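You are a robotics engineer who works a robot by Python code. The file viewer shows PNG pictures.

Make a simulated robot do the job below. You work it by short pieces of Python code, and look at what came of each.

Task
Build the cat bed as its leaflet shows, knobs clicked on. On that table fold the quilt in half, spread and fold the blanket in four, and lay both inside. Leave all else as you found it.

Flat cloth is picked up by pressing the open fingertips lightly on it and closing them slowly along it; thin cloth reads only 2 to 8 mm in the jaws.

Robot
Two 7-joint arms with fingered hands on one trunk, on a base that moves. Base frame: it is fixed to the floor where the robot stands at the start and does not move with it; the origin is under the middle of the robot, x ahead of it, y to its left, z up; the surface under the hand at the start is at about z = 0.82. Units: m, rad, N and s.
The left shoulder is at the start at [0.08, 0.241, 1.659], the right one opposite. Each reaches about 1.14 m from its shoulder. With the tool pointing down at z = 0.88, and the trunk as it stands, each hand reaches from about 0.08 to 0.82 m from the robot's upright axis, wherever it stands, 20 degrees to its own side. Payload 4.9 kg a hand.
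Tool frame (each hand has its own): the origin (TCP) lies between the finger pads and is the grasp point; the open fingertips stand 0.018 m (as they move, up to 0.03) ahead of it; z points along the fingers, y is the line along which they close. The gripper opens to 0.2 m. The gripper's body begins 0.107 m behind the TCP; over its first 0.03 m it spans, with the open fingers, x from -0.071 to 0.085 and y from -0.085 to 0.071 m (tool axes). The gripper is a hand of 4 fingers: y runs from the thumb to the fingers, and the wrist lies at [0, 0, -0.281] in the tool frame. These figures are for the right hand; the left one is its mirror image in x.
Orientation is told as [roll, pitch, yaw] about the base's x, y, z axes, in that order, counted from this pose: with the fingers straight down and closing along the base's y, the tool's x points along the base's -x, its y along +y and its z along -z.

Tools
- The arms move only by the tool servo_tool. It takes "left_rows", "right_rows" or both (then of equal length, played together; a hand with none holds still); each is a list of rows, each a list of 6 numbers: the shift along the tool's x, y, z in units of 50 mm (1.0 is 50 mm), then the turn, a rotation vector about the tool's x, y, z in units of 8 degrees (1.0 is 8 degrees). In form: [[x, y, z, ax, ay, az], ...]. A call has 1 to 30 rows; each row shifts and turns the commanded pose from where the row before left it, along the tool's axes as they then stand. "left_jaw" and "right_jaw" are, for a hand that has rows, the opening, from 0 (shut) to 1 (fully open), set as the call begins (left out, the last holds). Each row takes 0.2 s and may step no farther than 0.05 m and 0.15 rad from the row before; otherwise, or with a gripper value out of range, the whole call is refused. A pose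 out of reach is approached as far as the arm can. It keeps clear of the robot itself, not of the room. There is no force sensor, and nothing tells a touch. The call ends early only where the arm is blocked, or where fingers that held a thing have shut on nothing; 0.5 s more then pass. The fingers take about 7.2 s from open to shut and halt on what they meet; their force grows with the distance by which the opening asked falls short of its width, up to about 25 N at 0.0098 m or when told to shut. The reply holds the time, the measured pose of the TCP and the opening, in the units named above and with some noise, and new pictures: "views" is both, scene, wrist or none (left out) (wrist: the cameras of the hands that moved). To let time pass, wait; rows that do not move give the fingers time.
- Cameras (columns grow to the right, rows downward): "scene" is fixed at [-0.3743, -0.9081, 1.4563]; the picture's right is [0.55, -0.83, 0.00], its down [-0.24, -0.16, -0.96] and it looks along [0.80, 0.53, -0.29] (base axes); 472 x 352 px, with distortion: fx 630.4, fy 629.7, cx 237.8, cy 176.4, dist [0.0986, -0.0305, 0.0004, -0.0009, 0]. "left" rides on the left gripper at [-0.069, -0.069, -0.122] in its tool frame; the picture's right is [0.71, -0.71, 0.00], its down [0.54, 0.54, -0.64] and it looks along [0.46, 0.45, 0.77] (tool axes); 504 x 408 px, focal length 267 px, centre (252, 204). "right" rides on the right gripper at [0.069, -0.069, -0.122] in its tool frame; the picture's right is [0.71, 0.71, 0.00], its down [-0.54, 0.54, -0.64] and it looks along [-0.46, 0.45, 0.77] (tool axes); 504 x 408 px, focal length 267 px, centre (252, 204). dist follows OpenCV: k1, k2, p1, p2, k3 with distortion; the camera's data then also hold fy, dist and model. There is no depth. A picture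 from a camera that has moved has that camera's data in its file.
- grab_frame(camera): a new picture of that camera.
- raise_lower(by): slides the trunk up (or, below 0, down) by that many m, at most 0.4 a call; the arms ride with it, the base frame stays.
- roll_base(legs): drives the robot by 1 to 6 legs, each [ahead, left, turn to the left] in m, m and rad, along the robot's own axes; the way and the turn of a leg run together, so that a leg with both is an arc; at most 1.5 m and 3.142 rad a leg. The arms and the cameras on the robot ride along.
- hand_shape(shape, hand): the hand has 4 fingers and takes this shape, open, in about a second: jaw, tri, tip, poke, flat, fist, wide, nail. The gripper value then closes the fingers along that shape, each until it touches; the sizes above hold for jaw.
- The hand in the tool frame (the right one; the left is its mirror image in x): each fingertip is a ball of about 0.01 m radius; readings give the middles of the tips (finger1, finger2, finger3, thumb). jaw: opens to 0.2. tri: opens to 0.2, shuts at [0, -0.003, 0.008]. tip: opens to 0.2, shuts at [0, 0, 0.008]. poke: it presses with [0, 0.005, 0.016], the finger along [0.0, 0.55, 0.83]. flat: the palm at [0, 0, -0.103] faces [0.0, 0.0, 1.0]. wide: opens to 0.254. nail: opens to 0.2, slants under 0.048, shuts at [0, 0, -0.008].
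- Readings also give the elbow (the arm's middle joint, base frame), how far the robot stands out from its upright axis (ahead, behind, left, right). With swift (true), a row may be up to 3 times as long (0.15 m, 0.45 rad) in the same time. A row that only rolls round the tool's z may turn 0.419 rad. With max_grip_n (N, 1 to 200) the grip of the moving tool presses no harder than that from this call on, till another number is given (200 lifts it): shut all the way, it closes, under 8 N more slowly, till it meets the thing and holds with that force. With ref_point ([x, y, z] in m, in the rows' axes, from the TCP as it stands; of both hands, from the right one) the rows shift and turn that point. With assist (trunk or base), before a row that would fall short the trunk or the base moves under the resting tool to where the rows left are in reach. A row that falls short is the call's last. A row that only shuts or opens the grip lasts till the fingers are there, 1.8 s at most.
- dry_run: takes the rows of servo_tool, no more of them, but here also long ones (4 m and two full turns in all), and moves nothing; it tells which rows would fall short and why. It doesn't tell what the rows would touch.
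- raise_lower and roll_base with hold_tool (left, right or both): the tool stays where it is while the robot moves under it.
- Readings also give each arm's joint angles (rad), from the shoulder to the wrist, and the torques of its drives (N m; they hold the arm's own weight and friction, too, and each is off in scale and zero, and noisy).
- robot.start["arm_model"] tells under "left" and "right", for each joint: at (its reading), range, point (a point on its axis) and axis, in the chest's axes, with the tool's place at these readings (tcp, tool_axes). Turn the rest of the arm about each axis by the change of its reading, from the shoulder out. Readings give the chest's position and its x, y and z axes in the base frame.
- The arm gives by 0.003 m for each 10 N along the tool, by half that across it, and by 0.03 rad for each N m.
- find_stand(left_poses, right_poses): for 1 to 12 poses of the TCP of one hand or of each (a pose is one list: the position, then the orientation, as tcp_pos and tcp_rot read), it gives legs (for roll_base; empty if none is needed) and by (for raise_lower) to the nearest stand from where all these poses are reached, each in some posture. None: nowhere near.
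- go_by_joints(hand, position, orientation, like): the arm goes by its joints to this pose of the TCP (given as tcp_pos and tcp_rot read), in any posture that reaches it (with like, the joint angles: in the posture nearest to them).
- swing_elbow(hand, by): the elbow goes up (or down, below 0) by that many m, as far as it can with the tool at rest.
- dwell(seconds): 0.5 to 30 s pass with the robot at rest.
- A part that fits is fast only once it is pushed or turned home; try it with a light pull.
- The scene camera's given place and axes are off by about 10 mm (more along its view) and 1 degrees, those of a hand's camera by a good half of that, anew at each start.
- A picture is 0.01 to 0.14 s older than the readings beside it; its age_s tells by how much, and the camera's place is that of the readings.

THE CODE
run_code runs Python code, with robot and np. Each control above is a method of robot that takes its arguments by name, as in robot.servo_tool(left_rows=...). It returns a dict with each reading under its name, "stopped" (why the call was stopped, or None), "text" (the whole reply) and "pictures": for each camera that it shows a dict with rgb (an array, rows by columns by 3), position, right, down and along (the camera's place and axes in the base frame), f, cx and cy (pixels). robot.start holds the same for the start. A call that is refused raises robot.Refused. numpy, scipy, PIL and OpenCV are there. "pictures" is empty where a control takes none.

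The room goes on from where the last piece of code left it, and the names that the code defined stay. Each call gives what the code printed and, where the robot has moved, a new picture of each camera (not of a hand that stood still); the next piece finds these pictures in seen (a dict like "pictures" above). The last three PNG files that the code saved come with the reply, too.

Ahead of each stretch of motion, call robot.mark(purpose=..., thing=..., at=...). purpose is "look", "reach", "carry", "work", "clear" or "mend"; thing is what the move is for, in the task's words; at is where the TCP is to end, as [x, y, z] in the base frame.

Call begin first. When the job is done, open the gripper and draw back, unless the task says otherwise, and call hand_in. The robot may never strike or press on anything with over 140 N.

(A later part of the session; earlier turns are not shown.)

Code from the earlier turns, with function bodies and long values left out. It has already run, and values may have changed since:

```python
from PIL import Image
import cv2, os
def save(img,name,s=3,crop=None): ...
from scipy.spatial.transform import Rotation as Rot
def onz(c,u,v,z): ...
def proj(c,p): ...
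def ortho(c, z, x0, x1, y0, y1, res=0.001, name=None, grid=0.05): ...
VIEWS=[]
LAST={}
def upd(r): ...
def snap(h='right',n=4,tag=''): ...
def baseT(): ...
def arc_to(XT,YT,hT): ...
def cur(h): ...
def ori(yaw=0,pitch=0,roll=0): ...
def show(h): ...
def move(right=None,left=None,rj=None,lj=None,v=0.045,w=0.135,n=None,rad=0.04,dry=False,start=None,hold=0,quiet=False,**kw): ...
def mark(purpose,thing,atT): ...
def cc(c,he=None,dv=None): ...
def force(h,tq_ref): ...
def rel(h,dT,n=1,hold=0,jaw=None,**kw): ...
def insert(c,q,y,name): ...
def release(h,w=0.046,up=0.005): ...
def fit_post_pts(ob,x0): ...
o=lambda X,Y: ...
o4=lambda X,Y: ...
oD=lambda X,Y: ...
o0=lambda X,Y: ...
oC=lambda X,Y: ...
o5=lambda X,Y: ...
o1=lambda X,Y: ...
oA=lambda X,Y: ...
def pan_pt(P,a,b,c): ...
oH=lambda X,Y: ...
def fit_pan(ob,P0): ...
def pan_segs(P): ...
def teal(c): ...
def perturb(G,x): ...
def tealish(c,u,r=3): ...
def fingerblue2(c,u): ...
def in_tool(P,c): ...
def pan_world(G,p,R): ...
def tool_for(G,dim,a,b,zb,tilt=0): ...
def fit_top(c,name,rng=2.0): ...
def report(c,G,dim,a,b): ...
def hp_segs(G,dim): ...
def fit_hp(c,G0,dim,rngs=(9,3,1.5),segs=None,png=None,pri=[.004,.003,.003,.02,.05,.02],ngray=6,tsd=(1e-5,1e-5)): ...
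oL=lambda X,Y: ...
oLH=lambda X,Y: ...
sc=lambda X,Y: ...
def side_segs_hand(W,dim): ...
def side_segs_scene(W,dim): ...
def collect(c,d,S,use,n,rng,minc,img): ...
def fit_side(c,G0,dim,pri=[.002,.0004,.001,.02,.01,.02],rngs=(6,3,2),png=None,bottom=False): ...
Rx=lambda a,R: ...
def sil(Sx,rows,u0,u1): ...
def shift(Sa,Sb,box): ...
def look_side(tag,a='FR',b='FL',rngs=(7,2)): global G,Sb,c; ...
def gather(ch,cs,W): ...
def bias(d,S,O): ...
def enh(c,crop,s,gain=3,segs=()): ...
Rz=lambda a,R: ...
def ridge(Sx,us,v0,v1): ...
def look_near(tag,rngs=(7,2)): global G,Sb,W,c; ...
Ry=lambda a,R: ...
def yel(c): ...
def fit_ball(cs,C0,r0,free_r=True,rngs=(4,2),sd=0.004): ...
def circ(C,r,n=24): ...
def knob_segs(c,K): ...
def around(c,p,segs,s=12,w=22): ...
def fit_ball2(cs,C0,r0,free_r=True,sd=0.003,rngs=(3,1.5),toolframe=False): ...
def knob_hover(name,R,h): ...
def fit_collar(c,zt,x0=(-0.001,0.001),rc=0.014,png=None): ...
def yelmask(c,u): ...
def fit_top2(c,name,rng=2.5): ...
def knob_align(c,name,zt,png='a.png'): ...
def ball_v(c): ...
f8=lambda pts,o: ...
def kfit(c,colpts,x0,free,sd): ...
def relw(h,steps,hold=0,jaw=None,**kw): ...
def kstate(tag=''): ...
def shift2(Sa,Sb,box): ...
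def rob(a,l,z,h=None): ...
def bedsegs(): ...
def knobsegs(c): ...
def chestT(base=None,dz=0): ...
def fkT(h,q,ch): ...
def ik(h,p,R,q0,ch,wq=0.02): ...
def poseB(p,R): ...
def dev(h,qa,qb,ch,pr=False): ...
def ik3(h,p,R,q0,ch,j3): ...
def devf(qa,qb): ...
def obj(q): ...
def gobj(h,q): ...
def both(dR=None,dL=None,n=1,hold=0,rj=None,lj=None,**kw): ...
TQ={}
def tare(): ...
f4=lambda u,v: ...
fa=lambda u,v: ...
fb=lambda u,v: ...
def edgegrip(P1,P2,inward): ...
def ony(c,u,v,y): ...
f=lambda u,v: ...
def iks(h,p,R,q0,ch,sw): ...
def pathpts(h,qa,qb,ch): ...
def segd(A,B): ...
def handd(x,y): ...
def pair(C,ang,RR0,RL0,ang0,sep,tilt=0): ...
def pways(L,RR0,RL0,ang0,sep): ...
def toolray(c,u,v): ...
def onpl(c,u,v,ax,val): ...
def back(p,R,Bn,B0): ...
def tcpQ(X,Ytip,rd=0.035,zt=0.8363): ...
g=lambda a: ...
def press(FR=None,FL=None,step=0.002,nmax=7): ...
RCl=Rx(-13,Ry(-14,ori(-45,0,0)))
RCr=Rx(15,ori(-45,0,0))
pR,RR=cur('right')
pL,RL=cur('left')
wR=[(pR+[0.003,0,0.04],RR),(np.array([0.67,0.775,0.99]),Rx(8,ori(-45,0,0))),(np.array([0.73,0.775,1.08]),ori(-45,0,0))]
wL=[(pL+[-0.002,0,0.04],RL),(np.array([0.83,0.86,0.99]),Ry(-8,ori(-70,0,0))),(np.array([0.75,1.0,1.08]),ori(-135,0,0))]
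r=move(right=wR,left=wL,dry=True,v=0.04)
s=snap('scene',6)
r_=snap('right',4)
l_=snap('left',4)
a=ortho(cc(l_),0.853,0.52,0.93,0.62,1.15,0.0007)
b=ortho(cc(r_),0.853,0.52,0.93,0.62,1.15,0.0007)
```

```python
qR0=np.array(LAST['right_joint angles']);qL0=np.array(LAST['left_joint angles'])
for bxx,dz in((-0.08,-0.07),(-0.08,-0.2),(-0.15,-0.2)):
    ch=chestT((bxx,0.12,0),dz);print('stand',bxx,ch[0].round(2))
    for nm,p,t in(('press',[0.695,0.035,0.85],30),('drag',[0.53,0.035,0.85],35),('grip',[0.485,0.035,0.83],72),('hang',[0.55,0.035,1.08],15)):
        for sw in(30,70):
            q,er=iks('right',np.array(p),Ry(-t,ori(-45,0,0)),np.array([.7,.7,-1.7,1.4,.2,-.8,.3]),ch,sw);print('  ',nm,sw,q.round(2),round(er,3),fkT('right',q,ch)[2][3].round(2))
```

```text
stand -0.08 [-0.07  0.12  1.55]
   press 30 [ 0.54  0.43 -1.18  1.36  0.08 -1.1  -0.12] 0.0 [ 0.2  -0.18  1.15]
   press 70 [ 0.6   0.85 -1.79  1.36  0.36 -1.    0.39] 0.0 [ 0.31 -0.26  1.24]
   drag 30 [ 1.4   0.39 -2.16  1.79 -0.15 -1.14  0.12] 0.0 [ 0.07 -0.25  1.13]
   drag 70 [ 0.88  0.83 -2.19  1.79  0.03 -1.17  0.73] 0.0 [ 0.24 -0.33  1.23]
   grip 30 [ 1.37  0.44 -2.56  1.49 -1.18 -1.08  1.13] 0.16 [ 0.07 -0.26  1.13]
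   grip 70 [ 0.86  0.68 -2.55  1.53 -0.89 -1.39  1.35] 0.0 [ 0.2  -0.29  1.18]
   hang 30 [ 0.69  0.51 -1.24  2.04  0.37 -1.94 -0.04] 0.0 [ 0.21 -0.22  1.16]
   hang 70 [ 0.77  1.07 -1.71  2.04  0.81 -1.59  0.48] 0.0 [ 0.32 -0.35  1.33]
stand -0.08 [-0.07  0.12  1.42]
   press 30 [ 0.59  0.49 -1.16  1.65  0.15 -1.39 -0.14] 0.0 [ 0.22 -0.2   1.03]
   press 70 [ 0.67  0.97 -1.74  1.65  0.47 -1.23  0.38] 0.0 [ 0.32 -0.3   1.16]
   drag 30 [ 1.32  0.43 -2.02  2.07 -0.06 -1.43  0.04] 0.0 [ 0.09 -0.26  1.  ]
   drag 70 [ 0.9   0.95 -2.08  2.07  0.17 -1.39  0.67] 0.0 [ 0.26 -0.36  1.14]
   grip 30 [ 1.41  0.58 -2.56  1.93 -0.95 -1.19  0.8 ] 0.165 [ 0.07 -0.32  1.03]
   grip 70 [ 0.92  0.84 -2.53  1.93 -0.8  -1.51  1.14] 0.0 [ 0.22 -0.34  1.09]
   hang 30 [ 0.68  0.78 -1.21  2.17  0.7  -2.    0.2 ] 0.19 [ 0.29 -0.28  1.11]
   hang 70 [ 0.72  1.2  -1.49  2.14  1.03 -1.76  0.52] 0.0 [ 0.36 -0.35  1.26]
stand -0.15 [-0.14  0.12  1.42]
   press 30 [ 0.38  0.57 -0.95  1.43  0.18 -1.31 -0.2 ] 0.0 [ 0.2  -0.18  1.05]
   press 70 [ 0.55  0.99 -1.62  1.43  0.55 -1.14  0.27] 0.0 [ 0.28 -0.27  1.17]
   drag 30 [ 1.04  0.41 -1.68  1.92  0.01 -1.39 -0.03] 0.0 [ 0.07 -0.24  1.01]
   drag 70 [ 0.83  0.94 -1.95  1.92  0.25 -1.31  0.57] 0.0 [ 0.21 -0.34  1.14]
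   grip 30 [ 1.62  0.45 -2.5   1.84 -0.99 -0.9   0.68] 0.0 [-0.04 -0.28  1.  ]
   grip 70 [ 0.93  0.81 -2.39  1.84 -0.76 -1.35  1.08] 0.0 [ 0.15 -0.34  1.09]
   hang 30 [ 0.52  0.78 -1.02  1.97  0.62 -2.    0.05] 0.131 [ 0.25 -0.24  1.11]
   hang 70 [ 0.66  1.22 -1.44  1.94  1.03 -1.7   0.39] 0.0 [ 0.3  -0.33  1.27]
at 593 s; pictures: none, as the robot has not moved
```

```python
for bxx,dz in((-0.12,0),(-0.16,0),(-0.16,-0.1),(-0.2,-0.1)):
    ch=chestT((bxx,0.12,0),dz);print('stand',bxx,ch[0].round(2))
    for nm,p,t in(('press',[0.70,0.033,0.85],35),('grip',[0.495,0.033,0.83],60),('pre',[0.44,0.033,0.83],60),('hang',[0.6,0.033,1.1],15)):
        for sw in(35,65):
            q,er=iks('right',np.array(p),Ry(-t,ori(45,0,0)),np.array([.7,.7,-1.7,1.4,.2,-.8,-1.2]),ch,sw);print('  ',nm,sw,q.round(2),round(er,3),end=' |')
        print()
```

```text
stand -0.12 [-0.11  0.12  1.62]
   press 35 [ 0.34  0.5  -1.08  1.01  0.02 -0.79 -1.58] 0.0 |   press 65 [ 0.44  0.73 -1.62  1.01  0.21 -0.76 -1.21] 0.0 |
   grip 35 [ 1.38  0.37 -2.37  1.37 -1.   -0.79 -0.63] 0.0 |   grip 65 [ 0.89  0.6  -2.35  1.37 -0.77 -1.05 -0.36] 0.0 |
   pre 35 [ 1.44  0.42 -2.56  1.44 -1.   -0.9  -0.56] 0.028 |   pre 65 [ 0.93  0.62 -2.5   1.45 -0.77 -1.17 -0.3 ] 0.0 |
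   hang 35 [ 0.57  0.61 -1.16  1.73  0.42 -1.73 -1.65] 0.0 |   hang 65 [ 0.67  0.98 -1.59  1.73  0.76 -1.5  -1.31] 0.0 |
stand -0.16 [-0.15  0.12  1.62]
   press 35 [ 0.18  0.57 -0.92  0.83  0.06 -0.71 -1.63] 0.0 |   press 65 [ 0.3   0.76 -1.5   0.83  0.28 -0.68 -1.29] 0.0 |
   grip 35 [ 1.25  0.34 -2.18  1.3  -0.98 -0.73 -0.66] 0.0 |   grip 65 [ 0.84  0.58 -2.24  1.3  -0.75 -0.98 -0.38] 0.0 |
   pre 35 [ 1.42  0.38 -2.44  1.39 -1.   -0.81 -0.61] 0.0 |   pre 65 [ 0.91  0.6  -2.39  1.39 -0.77 -1.08 -0.34] 0.0 |
   hang 35 [ 0.48  0.65 -1.06  1.61  0.43 -1.69 -1.69] 0.0 |   hang 65 [ 0.61  1.   -1.53  1.61  0.78 -1.46 -1.38] 0.0 |
stand -0.16 [-0.15  0.12  1.52]
   press 35 [ 0.38  0.56 -1.06  1.19  0.11 -0.99 -1.66] 0.0 |   press 65 [ 0.48  0.84 -1.58  1.19  0.33 -0.92 -1.3 ] 0.0 |
   grip 35 [ 1.4   0.42 -2.3   1.64 -0.75 -0.86 -0.94] 0.0 |   grip 65 [ 0.95  0.7  -2.29  1.64 -0.61 -1.11 -0.58] 0.0 |
   pre 35 [ 1.52  0.48 -2.5   1.72 -0.81 -0.93 -0.87] 0.0 |   pre 65 [ 0.99  0.72 -2.42  1.72 -0.65 -1.21 -0.52] 0.0 |
   hang 35 [ 0.43  0.74 -0.96  1.71  0.5  -1.87 -1.66] 0.0 |   hang 65 [ 0.6   1.09 -1.43  1.71  0.88 -1.61 -1.35] 0.0 |
stand -0.2 [-0.19  0.12  1.52]
   press 35 [ 0.25  0.63 -0.93  1.02  0.14 -0.92 -1.7 ] 0.0 |   press 65 [ 0.38  0.86 -1.49  1.02  0.39 -0.85 -1.38] 0.0 |
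   grip 35 [ 1.27  0.4  -2.12  1.56 -0.71 -0.81 -0.99] 0.0 |   grip 65 [ 0.89  0.7  -2.18  1.57 -0.58 -1.04 -0.61] 0.0 |
   pre 35 [ 1.44  0.44 -2.36  1.66 -0.77 -0.88 -0.93] 0.0 |   pre 65 [ 0.96  0.71 -2.32  1.66 -0.62 -1.14 -0.56] 0.0 |
   hang 35 [ 0.36  0.79 -0.9   1.58  0.5  -1.82 -1.71] 0.0 |   hang 65 [ 0.54  1.11 -1.39  1.58  0.89 -1.57 -1.41] 0.0 |
at 593 s; pictures: none, as the robot has not moved
```

```python
P=np.array([[x,y,0.0] for x in(-0.5,-0.35,-0.2) for y in(-0.2,0.1,0.4)]);good=[]
for i,c in enumerate(VIEWS):
    try: d=cc(c)
    except Exception as e: continue
    uv=proj(d,P);H,W=np.asarray(c['rgb']).shape[:2]
    ok=np.isfinite(uv).all(1)&(uv[:,0]>0)&(uv[:,0]<W)&(uv[:,1]>0)&(uv[:,1]<H)&((P-d['position'])@d['along']>0)
    if ok.sum()>=6: good.append((i,c['hand'],int(ok.sum()),d['position'].round(2).tolist()))
print(len(VIEWS),good)
```

```text
346 [(1, 'left', 9, [0.57, 0.53, 1.23]), (7, 'left', 9, [0.23, 1.22, 1.23]), (154, 'left', 6, [0.79, 0.88, 1.47]), (166, 'left', 6, [0.57, 0.54, 1.02]), (169, 'left', 6, [0.56, 0.54, 0.96]), (171, 'left', 6, [0.57, 0.54, 0.96]), (173, 'left', 6, [0.57, 0.54, 0.96]), (179, 'left', 9, [0.6, 0.7, 1.3]), (190, 'left', 7, [0.64, 0.39, 1.11]), (195, 'left', 7, [0.64, 0.39, 1.11]), (205, 'left', 7, [0.64, 0.39, 1.11]), (212, 'left', 7, [0.69, 0.45, 1.06]), (215, 'left', 8, [0.66, 0.66, 1.25])]
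at 593 s; pictures: none, as the robot has not moved
```

```python
ims=[]
for i in(1,7,179,215,190,154):
    c=VIEWS[i];d=cc(c);im=np.ascontiguousarray(g(c['rgb']).astype(np.uint8))
    th=np.linspace(0,6.283,60);uv=proj(d,np.c_[-0.16+0.3*np.cos(th),0.12+0.3*np.sin(th),0*th])
    for u,v in uv:
        if np.isfinite(u): cv2.circle(im,(int(u),int(v)),2,(255,0,0),-1)
    ims.append(im)
Image.fromarray(np.vstack([np.hstack(ims[:3]),np.hstack(ims[3:])])).save('h.png')
```

```text
at 593 s; pictures: h.png
```

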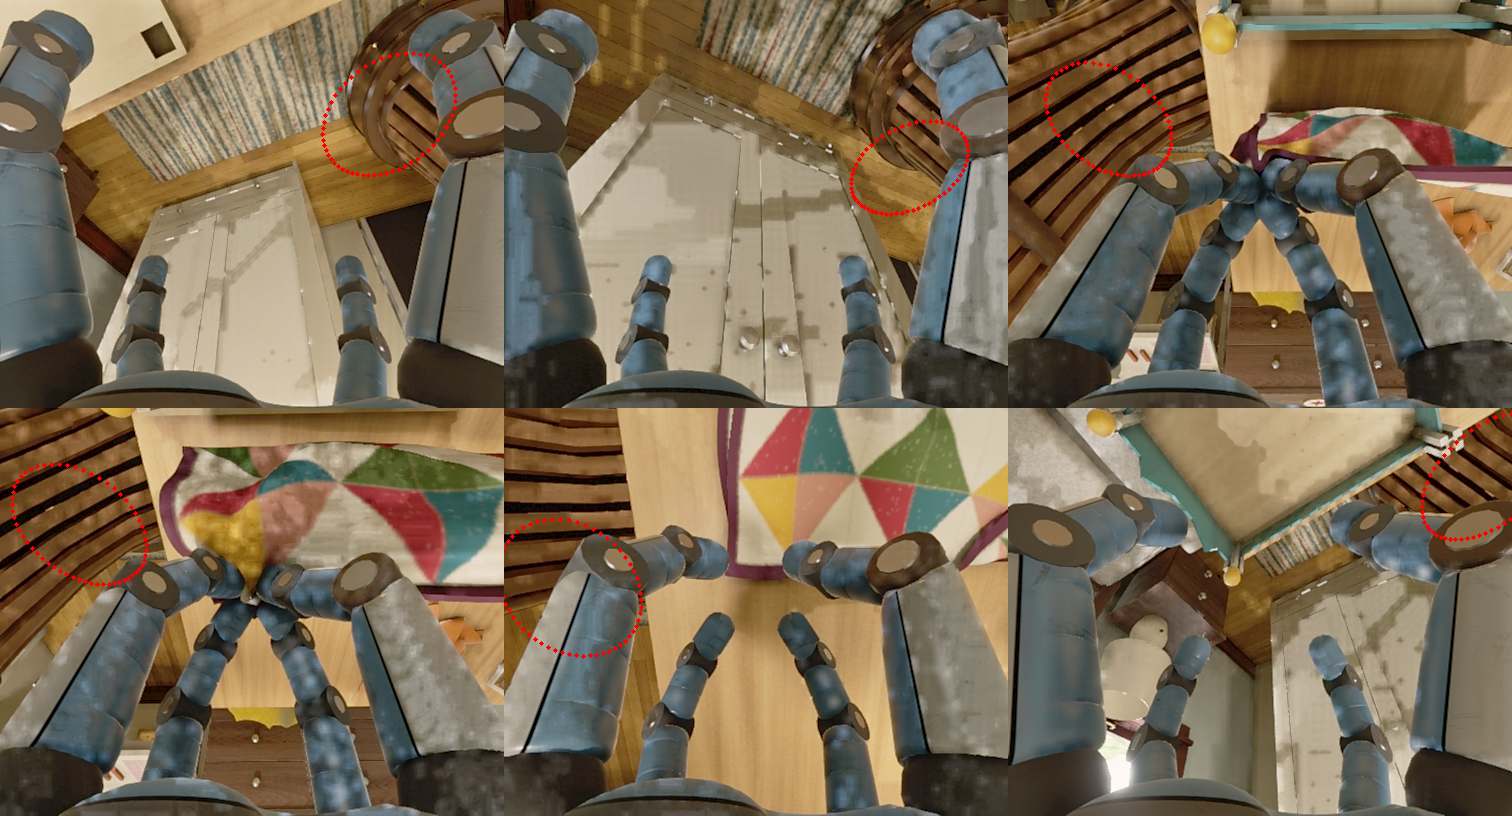

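```python
mark('reach','blanket',[0.70,0.04,0.85])
b=baseT();l1=arc_to(0.19,0.36,0);l2=[-0.35,-0.24,0.0]
r=upd(robot.roll_base(legs=[l1,l2]));print(r['stopped'],r['t'],np.round(baseT(),3));show('right');show('left')
RPr=ori(45,0,0);RPl=ori(135,0,0)
wR=[(np.array([0.55,0.03,1.02]),Ry(-18,ori(10,0,0))),(np.array([0.68,0.035,0.93]),Ry(-33,RPr))];wL=[(np.array([0.55,0.225,1.02]),Ry(-18,ori(170,0,0))),(np.array([0.665,0.21,0.93]),Ry(-33,RPl))]
r=move(right=wR,left=wL,dry=True)
if 'every row' in r['text']: move(right=wR,left=wL)
s=snap('scene',6);r_=snap('right',4);l_=snap('left',4)
a=ortho(cc(l_),0.835,0.48,0.92,-0.1,0.35,0.0008);b=ortho(cc(r_),0.835,0.48,0.92,-0.1,0.35,0.0008)
Image.fromarray(g(np.hstack([a,b])).astype(np.uint8)).save('o.png')
```

```text
None 599.3 [-0.157  0.118  0.038]
right T [ 0.377  -0.0006  1.0782] rpy [ -0.15   0.21 -45.49] w 0.0117 q [0.827, 1.018, -1.81, 1.95, 0.988, -1.587, 0.414] elb [ 0.21 -0.37  1.37]
left T [0.3983 0.2257 1.0773] rpy [   0.09    0.19 -135.38] w 0.0121 q [0.73, 1.157, -1.869, 1.885, 1.091, -1.442, 0.457] elb [0.25 0.6  1.42]
15 rows: every row is in reach
left fingertips at the last pose, as now bent (base frame): [[0.696, -0.058, 0.916], [0.687, -0.079, 0.916], [0.704, -0.088, 0.928], [0.714, -0.066, 0.927]]
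right fingertips at the last pose, as now bent (base frame): [[0.631, -0.245, 0.916], [0.64, -0.225, 0.916], [0.657, -0.232, 0.928], [0.649, -0.253, 0.927]]
right T [0.6793 0.036  0.9308] rpy [-24.72 -22.72  50.35] w 0.0117 q [0.307, 1.143, -2.096, 1.079, 0.654, -0.714, -0.897] elb [ 0.32 -0.21  1.41]
   rows 15 err mm [-0.7  1.   0.8] deg [ 0.02 -0.08  0.31] t 602.8
left T [0.6645 0.2108 0.9311] rpy [-24.63  22.56 129.84] w 0.0121 q [0.3, 1.208, -2.211, 1.14, 0.667, -0.689, -0.777] elb [0.32 0.45 1.43]
   rows 15 err mm [-0.5  0.8  1.1] deg [ 0.05  0.08 -0.16] t 602.8
at 603 s; pictures: scene, right, left, o.png
```

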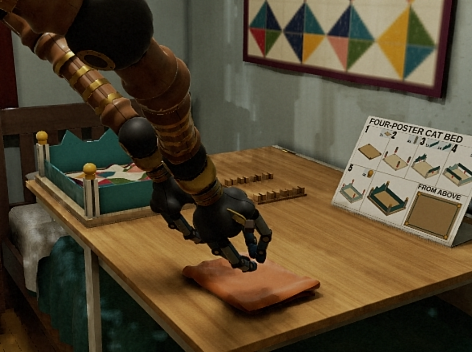

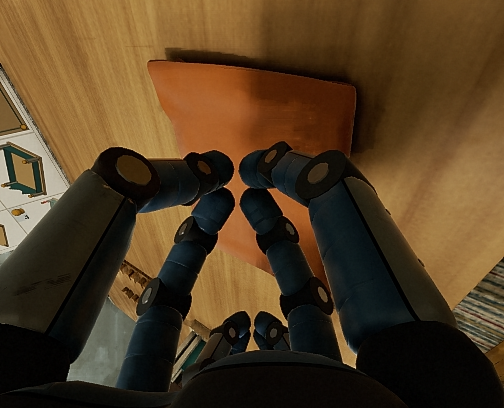

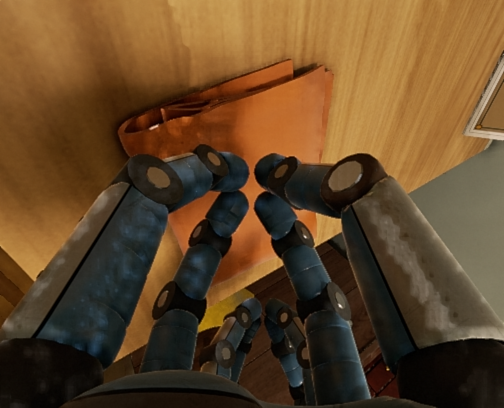

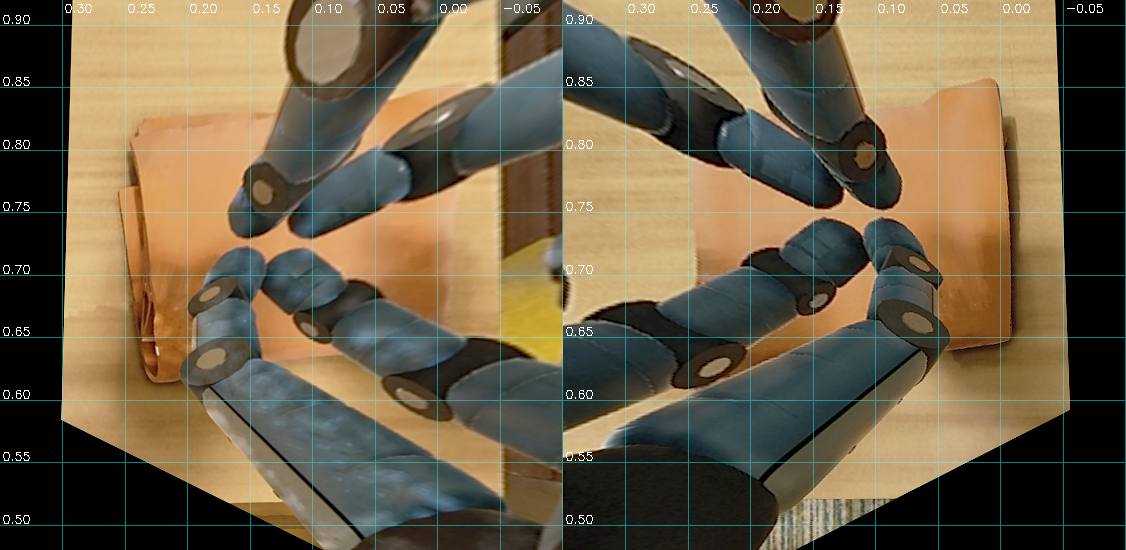

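```python
l_=snap('left',10);r_=snap('right',10)
save(g(l_['rgb']),'h.png',6,(105,40,350,165))
save(g(r_['rgb']),'s.png',5,(130,30,385,160))
L_=cc(l_)
for nm,uv,z in(('low',(292,60),0.826),('top1',(323,64),0.828),('top2',(333,72),0.826),('nose',(118,131),0.835)):print(nm,onz(L_,*uv,z).round(3))
```

```text
low [0.777 0.252 0.826]
top1 [0.816 0.244 0.828]
top2 [0.834 0.234 0.826]
nose [0.615 0.227 0.835]
at 603 s; pictures: h.png, s.png
```

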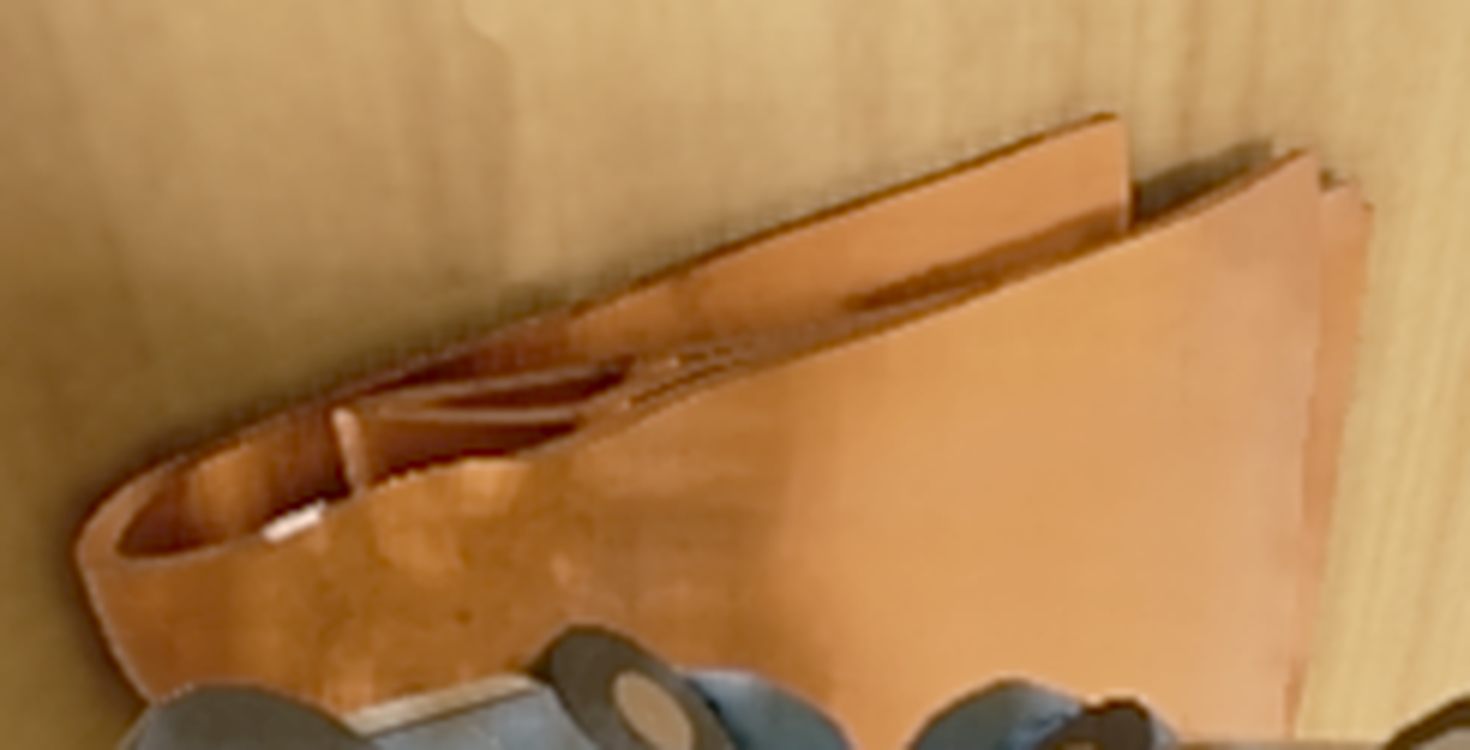

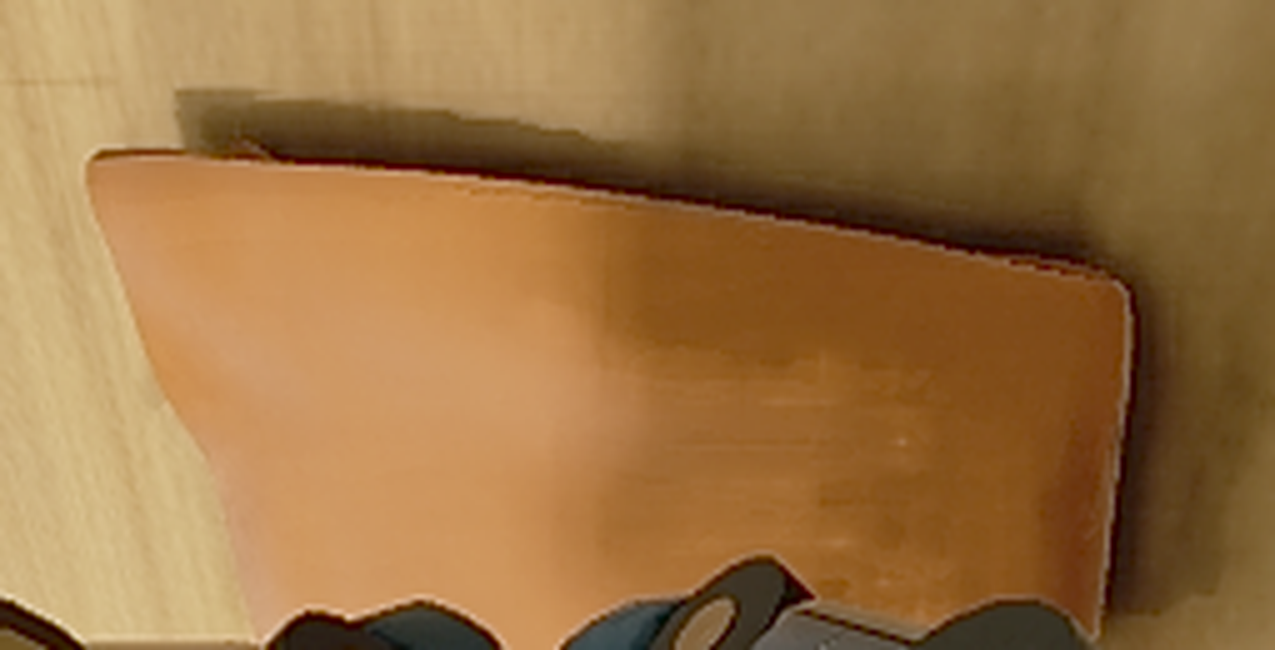

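```python
mark('mend','blanket',[0.89,0.20,0.84])
r=upd(robot.roll_base(legs=[[0.32,0.0,0.0]],hold_tool='right'));print(r['stopped'],r['t'],np.round(baseT(),3));show('right');show('left')
RWl=Rz(10,Ry(-5,ori(135,0,0)));RWr=Rx(14,Ry(-28,RPr))
wL=[(np.array([0.895,0.208,0.885]),RWl)];wR=[(np.array([0.66,0.12,0.91]),RWr),(np.array([0.668,0.197,0.88]),RWr)]
r=move(right=wR,left=wL,dry=True)
if 'every row' in r['text']: move(right=wR,left=wL,lj=0.09,v=0.03,hold=4)
r_=snap('right',6);l_=snap('left',6)
a=ortho(cc(l_),0.826,0.58,0.92,-0.04,0.32,0.0005,grid=0.02);b=ortho(cc(r_),0.826,0.58,0.92,-0.04,0.32,0.0005,grid=0.02)
Image.fromarray(g(np.hstack([a,b])).astype(np.uint8)).save('o.png')
```

```text
None 609.8 [ 0.168  0.119 -0.019]
right T [0.6844 0.0324 0.9283] rpy [-24.5  -22.64  49.94] w 0.0117 q [0.675, 1.031, -2.405, 1.944, 0.086, -1.297, -0.436] elb [ 0.55 -0.33  1.36]
left T [0.9901 0.2069 0.928 ] rpy [-24.46  22.44 129.81] w 0.0121 q [0.328, 1.216, -2.211, 1.211, 0.611, -0.73, -0.728] elb [0.65 0.46 1.43]
5 rows: every row is in reach
left fingertips at the last pose, as now bent (base frame): [[0.897, -0.149, 0.877], [0.892, -0.171, 0.877], [0.914, -0.177, 0.879], [0.919, -0.154, 0.878]]
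right fingertips at the last pose, as now bent (base frame): [[0.682, -0.087, 0.865], [0.691, -0.067, 0.871], [0.708, -0.078, 0.881], [0.7, -0.098, 0.875]]
right T [0.6677 0.1972 0.8797] rpy [-10.02 -29.48  44.14] w 0.0117 q [0.492, 0.819, -2.218, 1.707, 0.087, -1.096, -0.407] elb [ 0.53 -0.24  1.29]
   rows 12 err mm [-0.3  0.2 -0.3] deg [-0.06  0.04 -0.01] t 612.2
left T [0.8948 0.2089 0.8852] rpy [ -3.42   3.47 144.72] w 0.0913 q [0.297, 1.175, -2.126, 1.079, 1.326, -0.876, -1.175] elb [0.64 0.44 1.42]
   rows 12 err mm [-0.2  0.9  0.2] deg [-0.06  0.12 -0.17] t 612.2
at 612 s; pictures: scene, right, left, o.png
```

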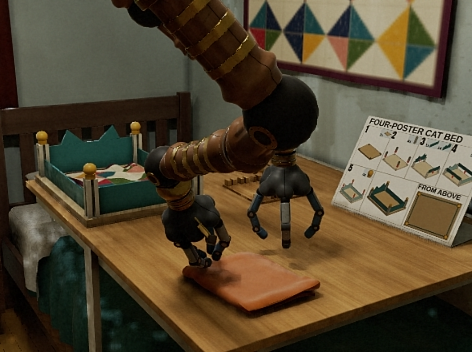

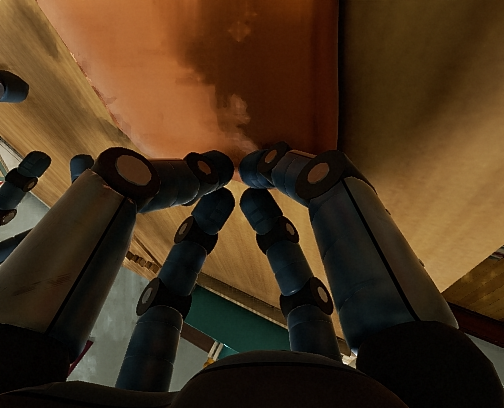

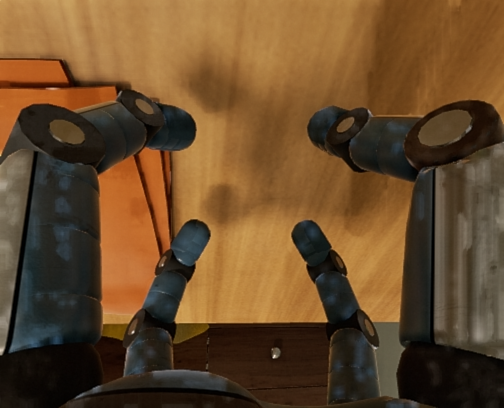

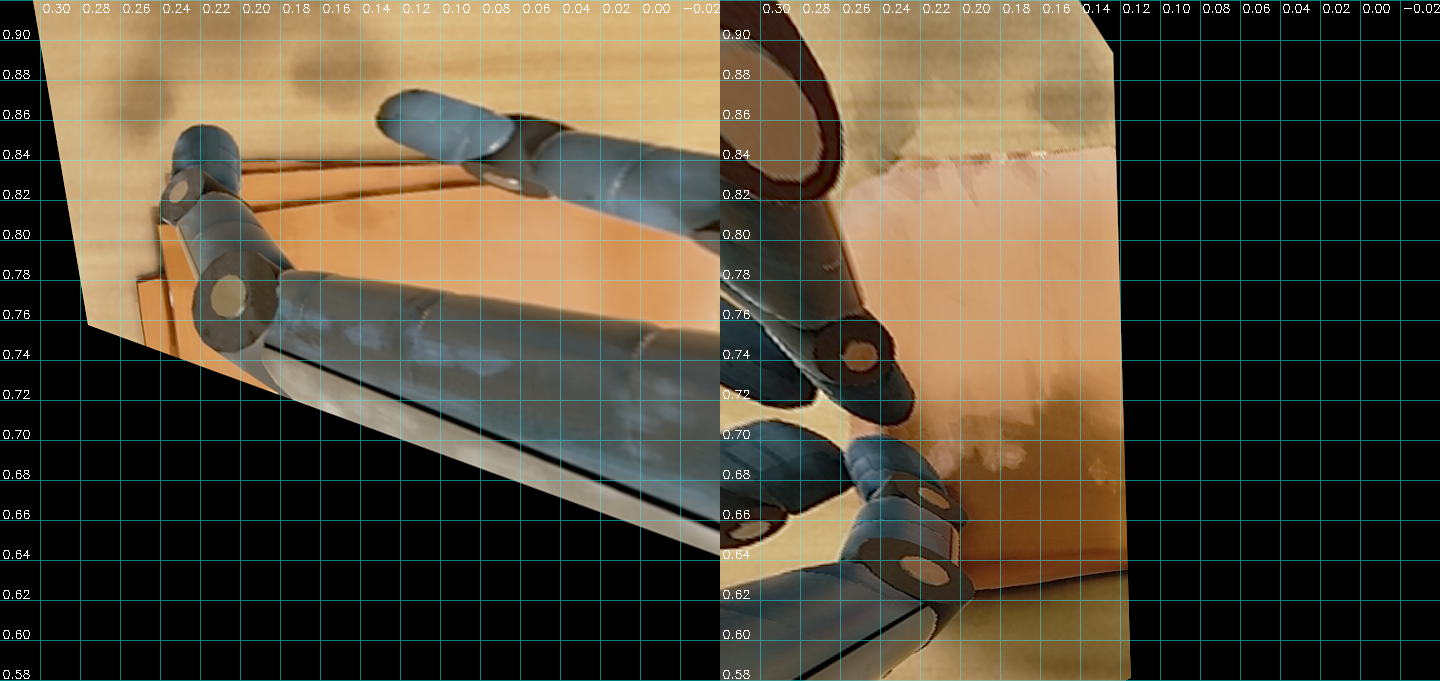

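```python
Cb=np.array([0.738,0.12]);RT0=ori(47,0,0)
wR=[(np.array([0.68,0.16,0.92]),Ry(-15,RPr)),(np.r_[Cb,0.90],RT0),(np.r_[Cb,0.872],RT0)]
wL=[(np.array([0.90,0.27,0.95]),ori(150,0,0)),(np.array([0.80,0.38,0.98]),ori(185,0,0)),(np.array([0.66,0.40,0.98]),Ry(-10,ori(225,0,0)))]
r=move(right=wR,left=wL,dry=True)
turn=[(np.r_[Cb+np.array([-0.155,0])*t,0.848],ori(47-92.4*t,0,0)) for t in np.linspace(0,1,7)]
r2=move(right=wR+turn,left=wL+[wL[-1]]*7,dry=True)
if 'every row' in r['text'] and 'every row' in r2['text']:
    mark('reach','blanket',np.r_[Cb,0.848]);move(right=wR,left=wL,rj=0.12,lj=0.085,n=20)
tare();zR=cur('right')[0][2]
both([0,0,0.853-zR],None,n=3)
press(7,None)
r_=snap('right',4);s=snap('scene',4);save(s['rgb'],'s.png',4,(150,160,390,350))
```

```text
15 rows: every row is in reach
left fingertips at the last pose, as now bent (base frame): [[0.715, 0.085, 0.965], [0.785, 0.054, 0.979], [0.814, 0.125, 0.979], [0.745, 0.156, 0.965]]
right fingertips at the last pose, as now bent (base frame): [[0.711, -0.188, 0.864], [0.719, -0.167, 0.864], [0.74, -0.175, 0.865], [0.732, -0.196, 0.864]]
27 rows: every row is in reach
left fingertips at the last pose, as now bent (base frame): [[0.715, 0.085, 0.965], [0.785, 0.054, 0.979], [0.814, 0.125, 0.979], [0.745, 0.156, 0.965]]
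right fingertips at the last pose, as now bent (base frame): [[0.577, -0.105, 0.84], [0.598, -0.114, 0.84], [0.588, -0.135, 0.84], [0.568, -0.126, 0.839]]
right T [0.738  0.1201 0.8725] rpy [-0.39 -0.05 47.11] w 0.1197 q [0.365, 0.99, -2.004, 1.396, 0.995, -1.115, -1.091] elb [ 0.6  -0.22  1.35]
   rows 20 err mm [0.  0.1 0.5] deg [-0.23 -0.32  0.11] t 617.3
left T [0.6594 0.399  0.9803] rpy [   7.2     7.31 -134.57] w 0.0842 q [1.175, 1.234, -2.299, 2.079, 0.681, -1.114, 0.476] elb [0.44 0.73 1.44]
   rows 20 err mm [-0.6 -1.   0.3] deg [ 0.12 -0.24 -0.02] t 617.3
right [0.7384 0.1202 0.8546] w 0.1197 F [1.8 0.1 3.1] tipz [0.0087 0.008  0.0081 0.0081]
right [0.7385 0.12   0.8531] w 0.1197 F [1.  0.6 3.5] tipz [0.0087 0.0077 0.0081 0.0081]
right [0.7385 0.1202 0.852 ] w 0.1193 F [2.2 1.6 3.5] tipz [0.0087 0.0077 0.0081 0.0094]
right [0.7387 0.1204 0.8511] w 0.1193 F [ 0.6 -0.4 10.1] tipz [0.0087 0.0085 0.0081 0.0077]
at 620 s; pictures: scene, right, left, s.png
```

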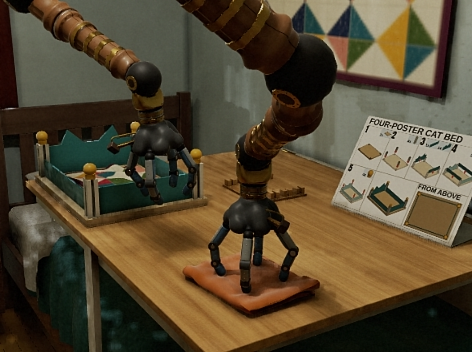

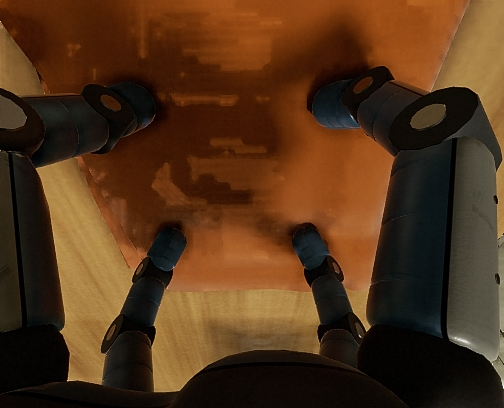

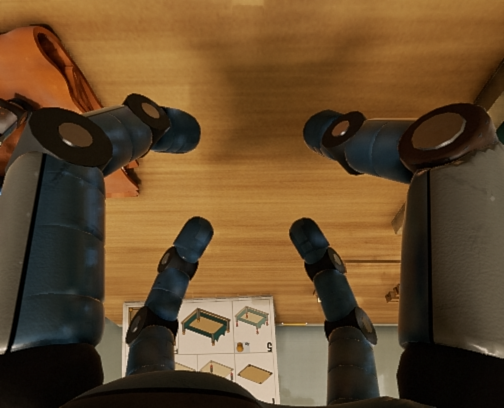

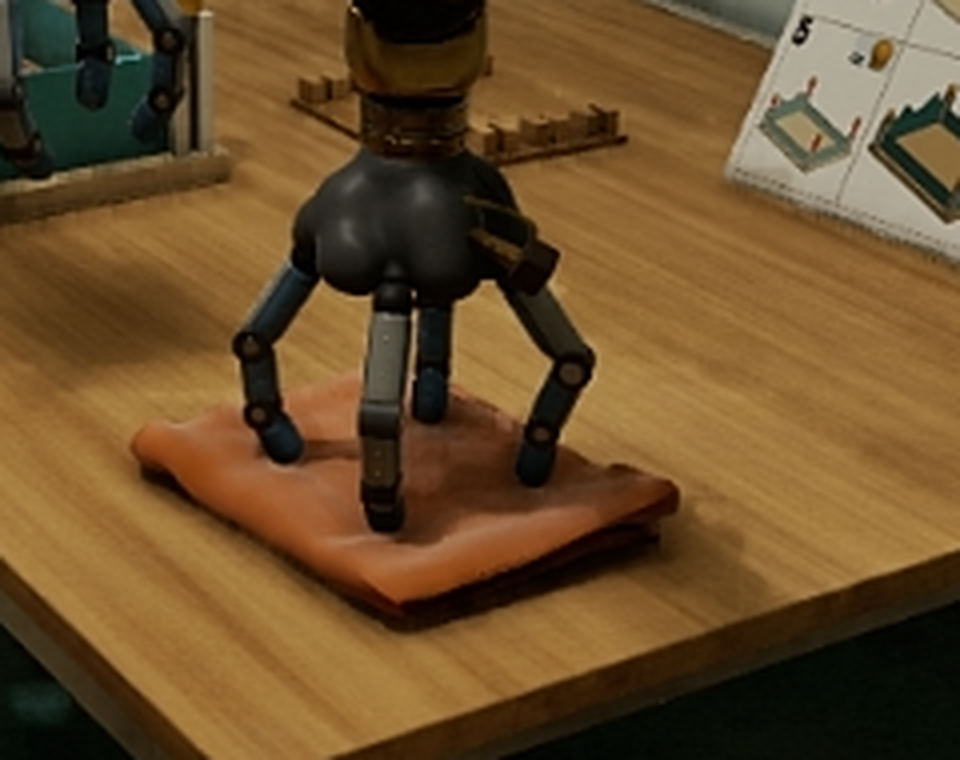

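```python
zc=0.848
turn=[(np.r_[Cb+np.array([-0.153,0])*t**1.5,zc],ori(47-92.4*min(1,t*1.15),0,0)) for t in np.linspace(0.125,1,8)]
mark('work','blanket',turn[-1][0])
move(right=turn,v=0.02,w=0.1);print(force('right',TQ['right']))
s=snap('scene',4);save(s['rgb'],'s.png',4,(110,160,350,350))
r_=snap('right',4);l_=snap('left',4)
a=ortho(cc(s),0.835,0.42,0.8,-0.06,0.3,0.0006,grid=0.02);b=ortho(cc(r_),0.835,0.42,0.8,-0.06,0.3,0.0006,grid=0.02)
Image.fromarray(g(np.hstack([a,b])).astype(np.uint8)).save('o.png')
```

```text
right T [0.5871 0.12   0.8502] rpy [  0.56  -0.05 -45.45] w 0.1193 q [0.775, 0.586, -2.047, 1.679, 0.513, -1.398, 0.48] elb [ 0.44 -0.26  1.23]
   rows 20 err mm [2.1 0.  2.2] deg [ 0.35 -0.43 -0.05] t 624.8
[14.9 -9.  14.8]
at 625 s; pictures: scene, right, s.png, o.png
```

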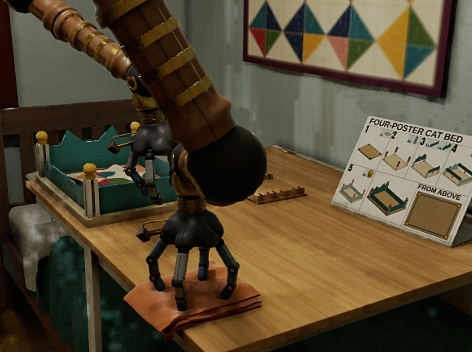

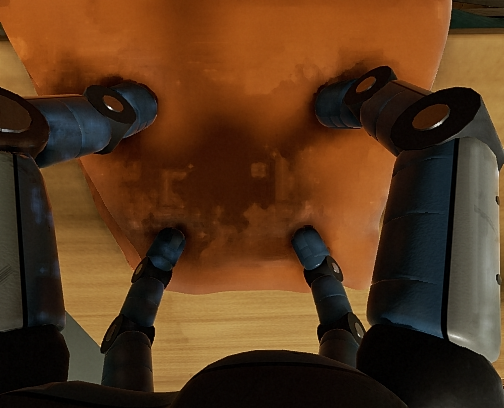

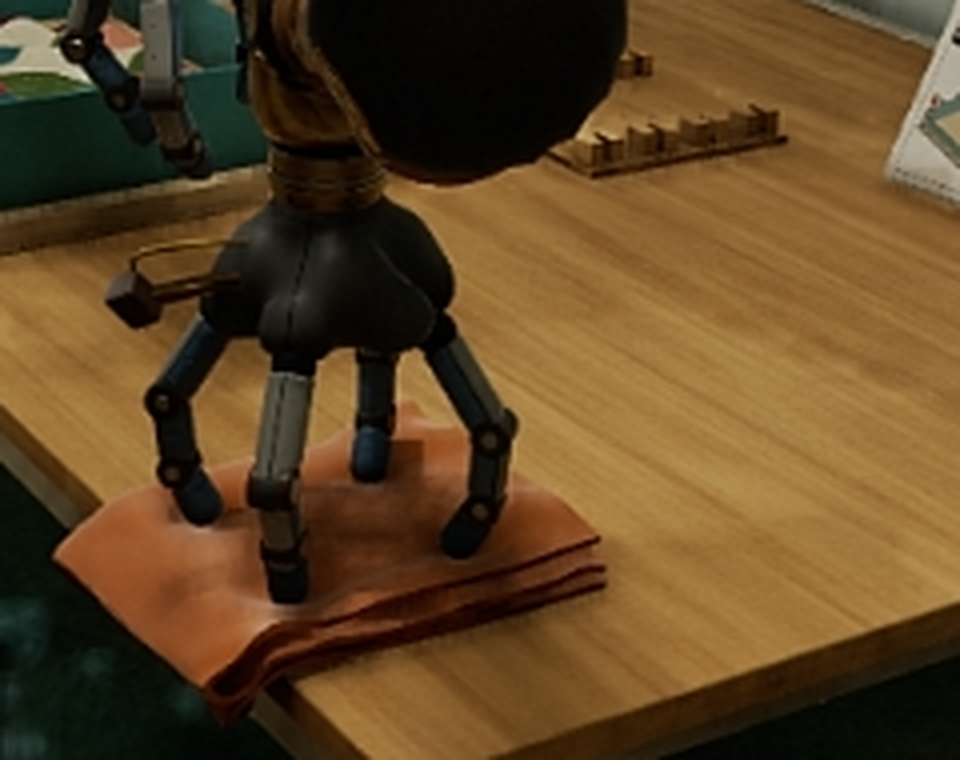

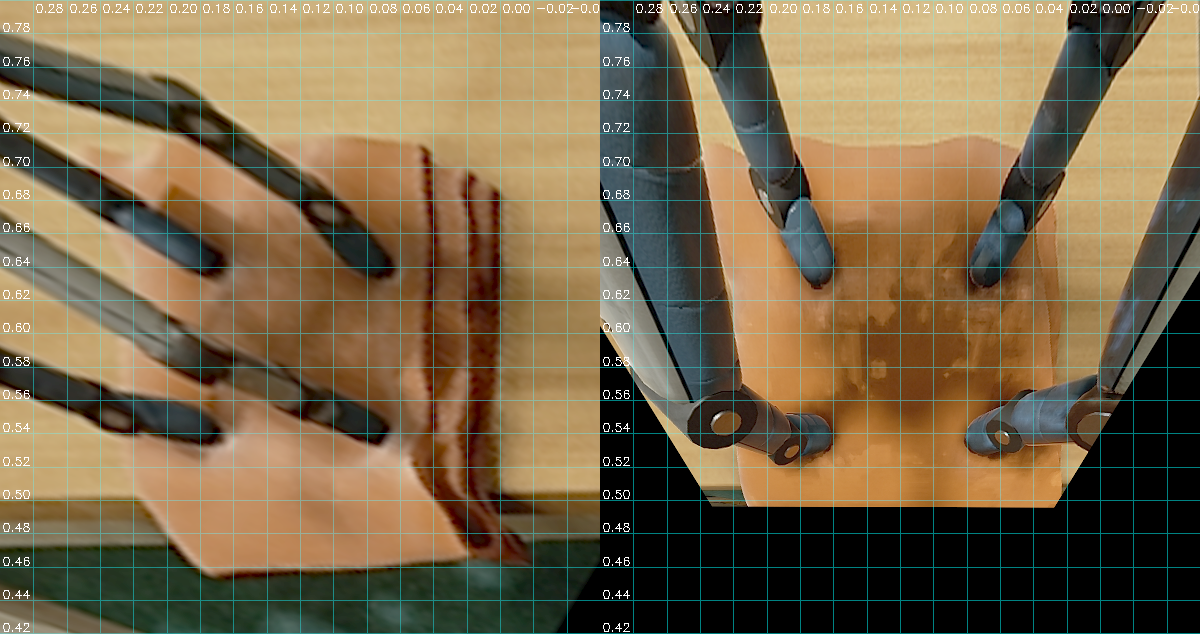

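```python
def clampR(tilt,toe=16): return Rz(0,Rot.from_rotvec(np.array([0,-1,0.])*np.radians(tilt)).as_matrix()@Rx(toe,ori(-45,0,0))),Rot.from_rotvec(np.array([0,-1,0.])*np.radians(tilt)).as_matrix()@Rx(-toe,ori(225,0,0))
KR,KL=clampR(62);print(KR[:,2],KL[:,2])
mark('reach','blanket',[0.49,0.05,0.825])
pR,RR=cur('right')
move(right=[(pR+[0,0,0.04],RR),(np.array([0.63,0.07,0.95]),clampR(12,8)[0])],left=[(np.array([0.65,0.36,0.97]),clampR(12,4)[1]),(np.array([0.64,0.29,0.96]),clampR(12,8)[1])],rj=0.085,v=0.035)
r=upd(robot.roll_base(legs=[[-0.33,0.0,0.0]]));print(r['stopped'],r['t'],np.round(baseT(),3))
wR=[(np.array([0.40,0.04,0.87]),clampR(52)[0])];wL=[(np.array([0.40,0.20,0.87]),clampR(52)[1])]
r=move(right=wR,left=wL,dry=True)
if 'every row' in r['text']: move(right=wR,left=wL)
s=snap('scene',6);save(s['rgb'],'s.png',4,(40,160,280,350))
r_=snap('right',6);l_=snap('left',6);save(np.hstack([g(r_['rgb']),g(l_['rgb'])]),'h.png',1.5)
```

```text
[ 0.8487437   0.27563736 -0.45128503] [ 0.8487437  -0.27563736 -0.45128503]
right T [0.6287 0.0692 0.9429] rpy [ 13.61  -2.75 -44.54] w 0.085 q [1.026, 0.759, -2.187, 1.991, 0.44, -1.318, 0.497] elb [ 0.43 -0.35  1.27]
   rows 5 err mm [-1.3 -0.8 -7.1] deg [-0.23  0.46 -0.05] t 627.0
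left T [0.6395 0.2892 0.9604] rpy [  14.08    2.84 -135.13] w 0.0842 q [1.127, 1.077, -2.309, 2.077, 0.567, -1.087, 0.55] elb [0.44 0.69 1.38]
   rows 5 err mm [-0.5 -0.8  0.4] deg [-0.04  0.06  0.36] t 627.0
None 629.8 [-0.159  0.12  -0.134]
8 rows: every row is in reach
left fingertips at the last pose, as now bent (base frame): [[0.412, 0.0, 0.842], [0.454, -0.018, 0.9], [0.496, 0.041, 0.887], [0.455, 0.058, 0.829]]
right fingertips at the last pose, as now bent (base frame): [[0.377, -0.077, 0.842], [0.418, -0.095, 0.9], [0.405, -0.166, 0.887], [0.363, -0.148, 0.829]]
right T [0.4021 0.0398 0.8693] rpy [ 48.73 -25.94 -49.18] w 0.085 q [1.318, 0.611, -2.431, 1.609, -0.606, -0.625, 0.817] elb [ 0.   -0.34  1.23]
   rows 8 err mm [ 2.1 -0.2 -0.7] deg [-0.08  0.07 -0.14] t 632.7
left T [0.4029 0.2001 0.8687] rpy [  48.69   25.88 -130.96] w 0.0846 q [1.33, 0.609, -2.428, 1.607, -0.6, -0.614, 0.803] elb [0.   0.58 1.23]
   rows 8 err mm [ 2.9  0.1 -1.3] deg [0.06 0.13 0.01] t 632.7
at 633 s; pictures: scene, right, left, s.png, h.png
```

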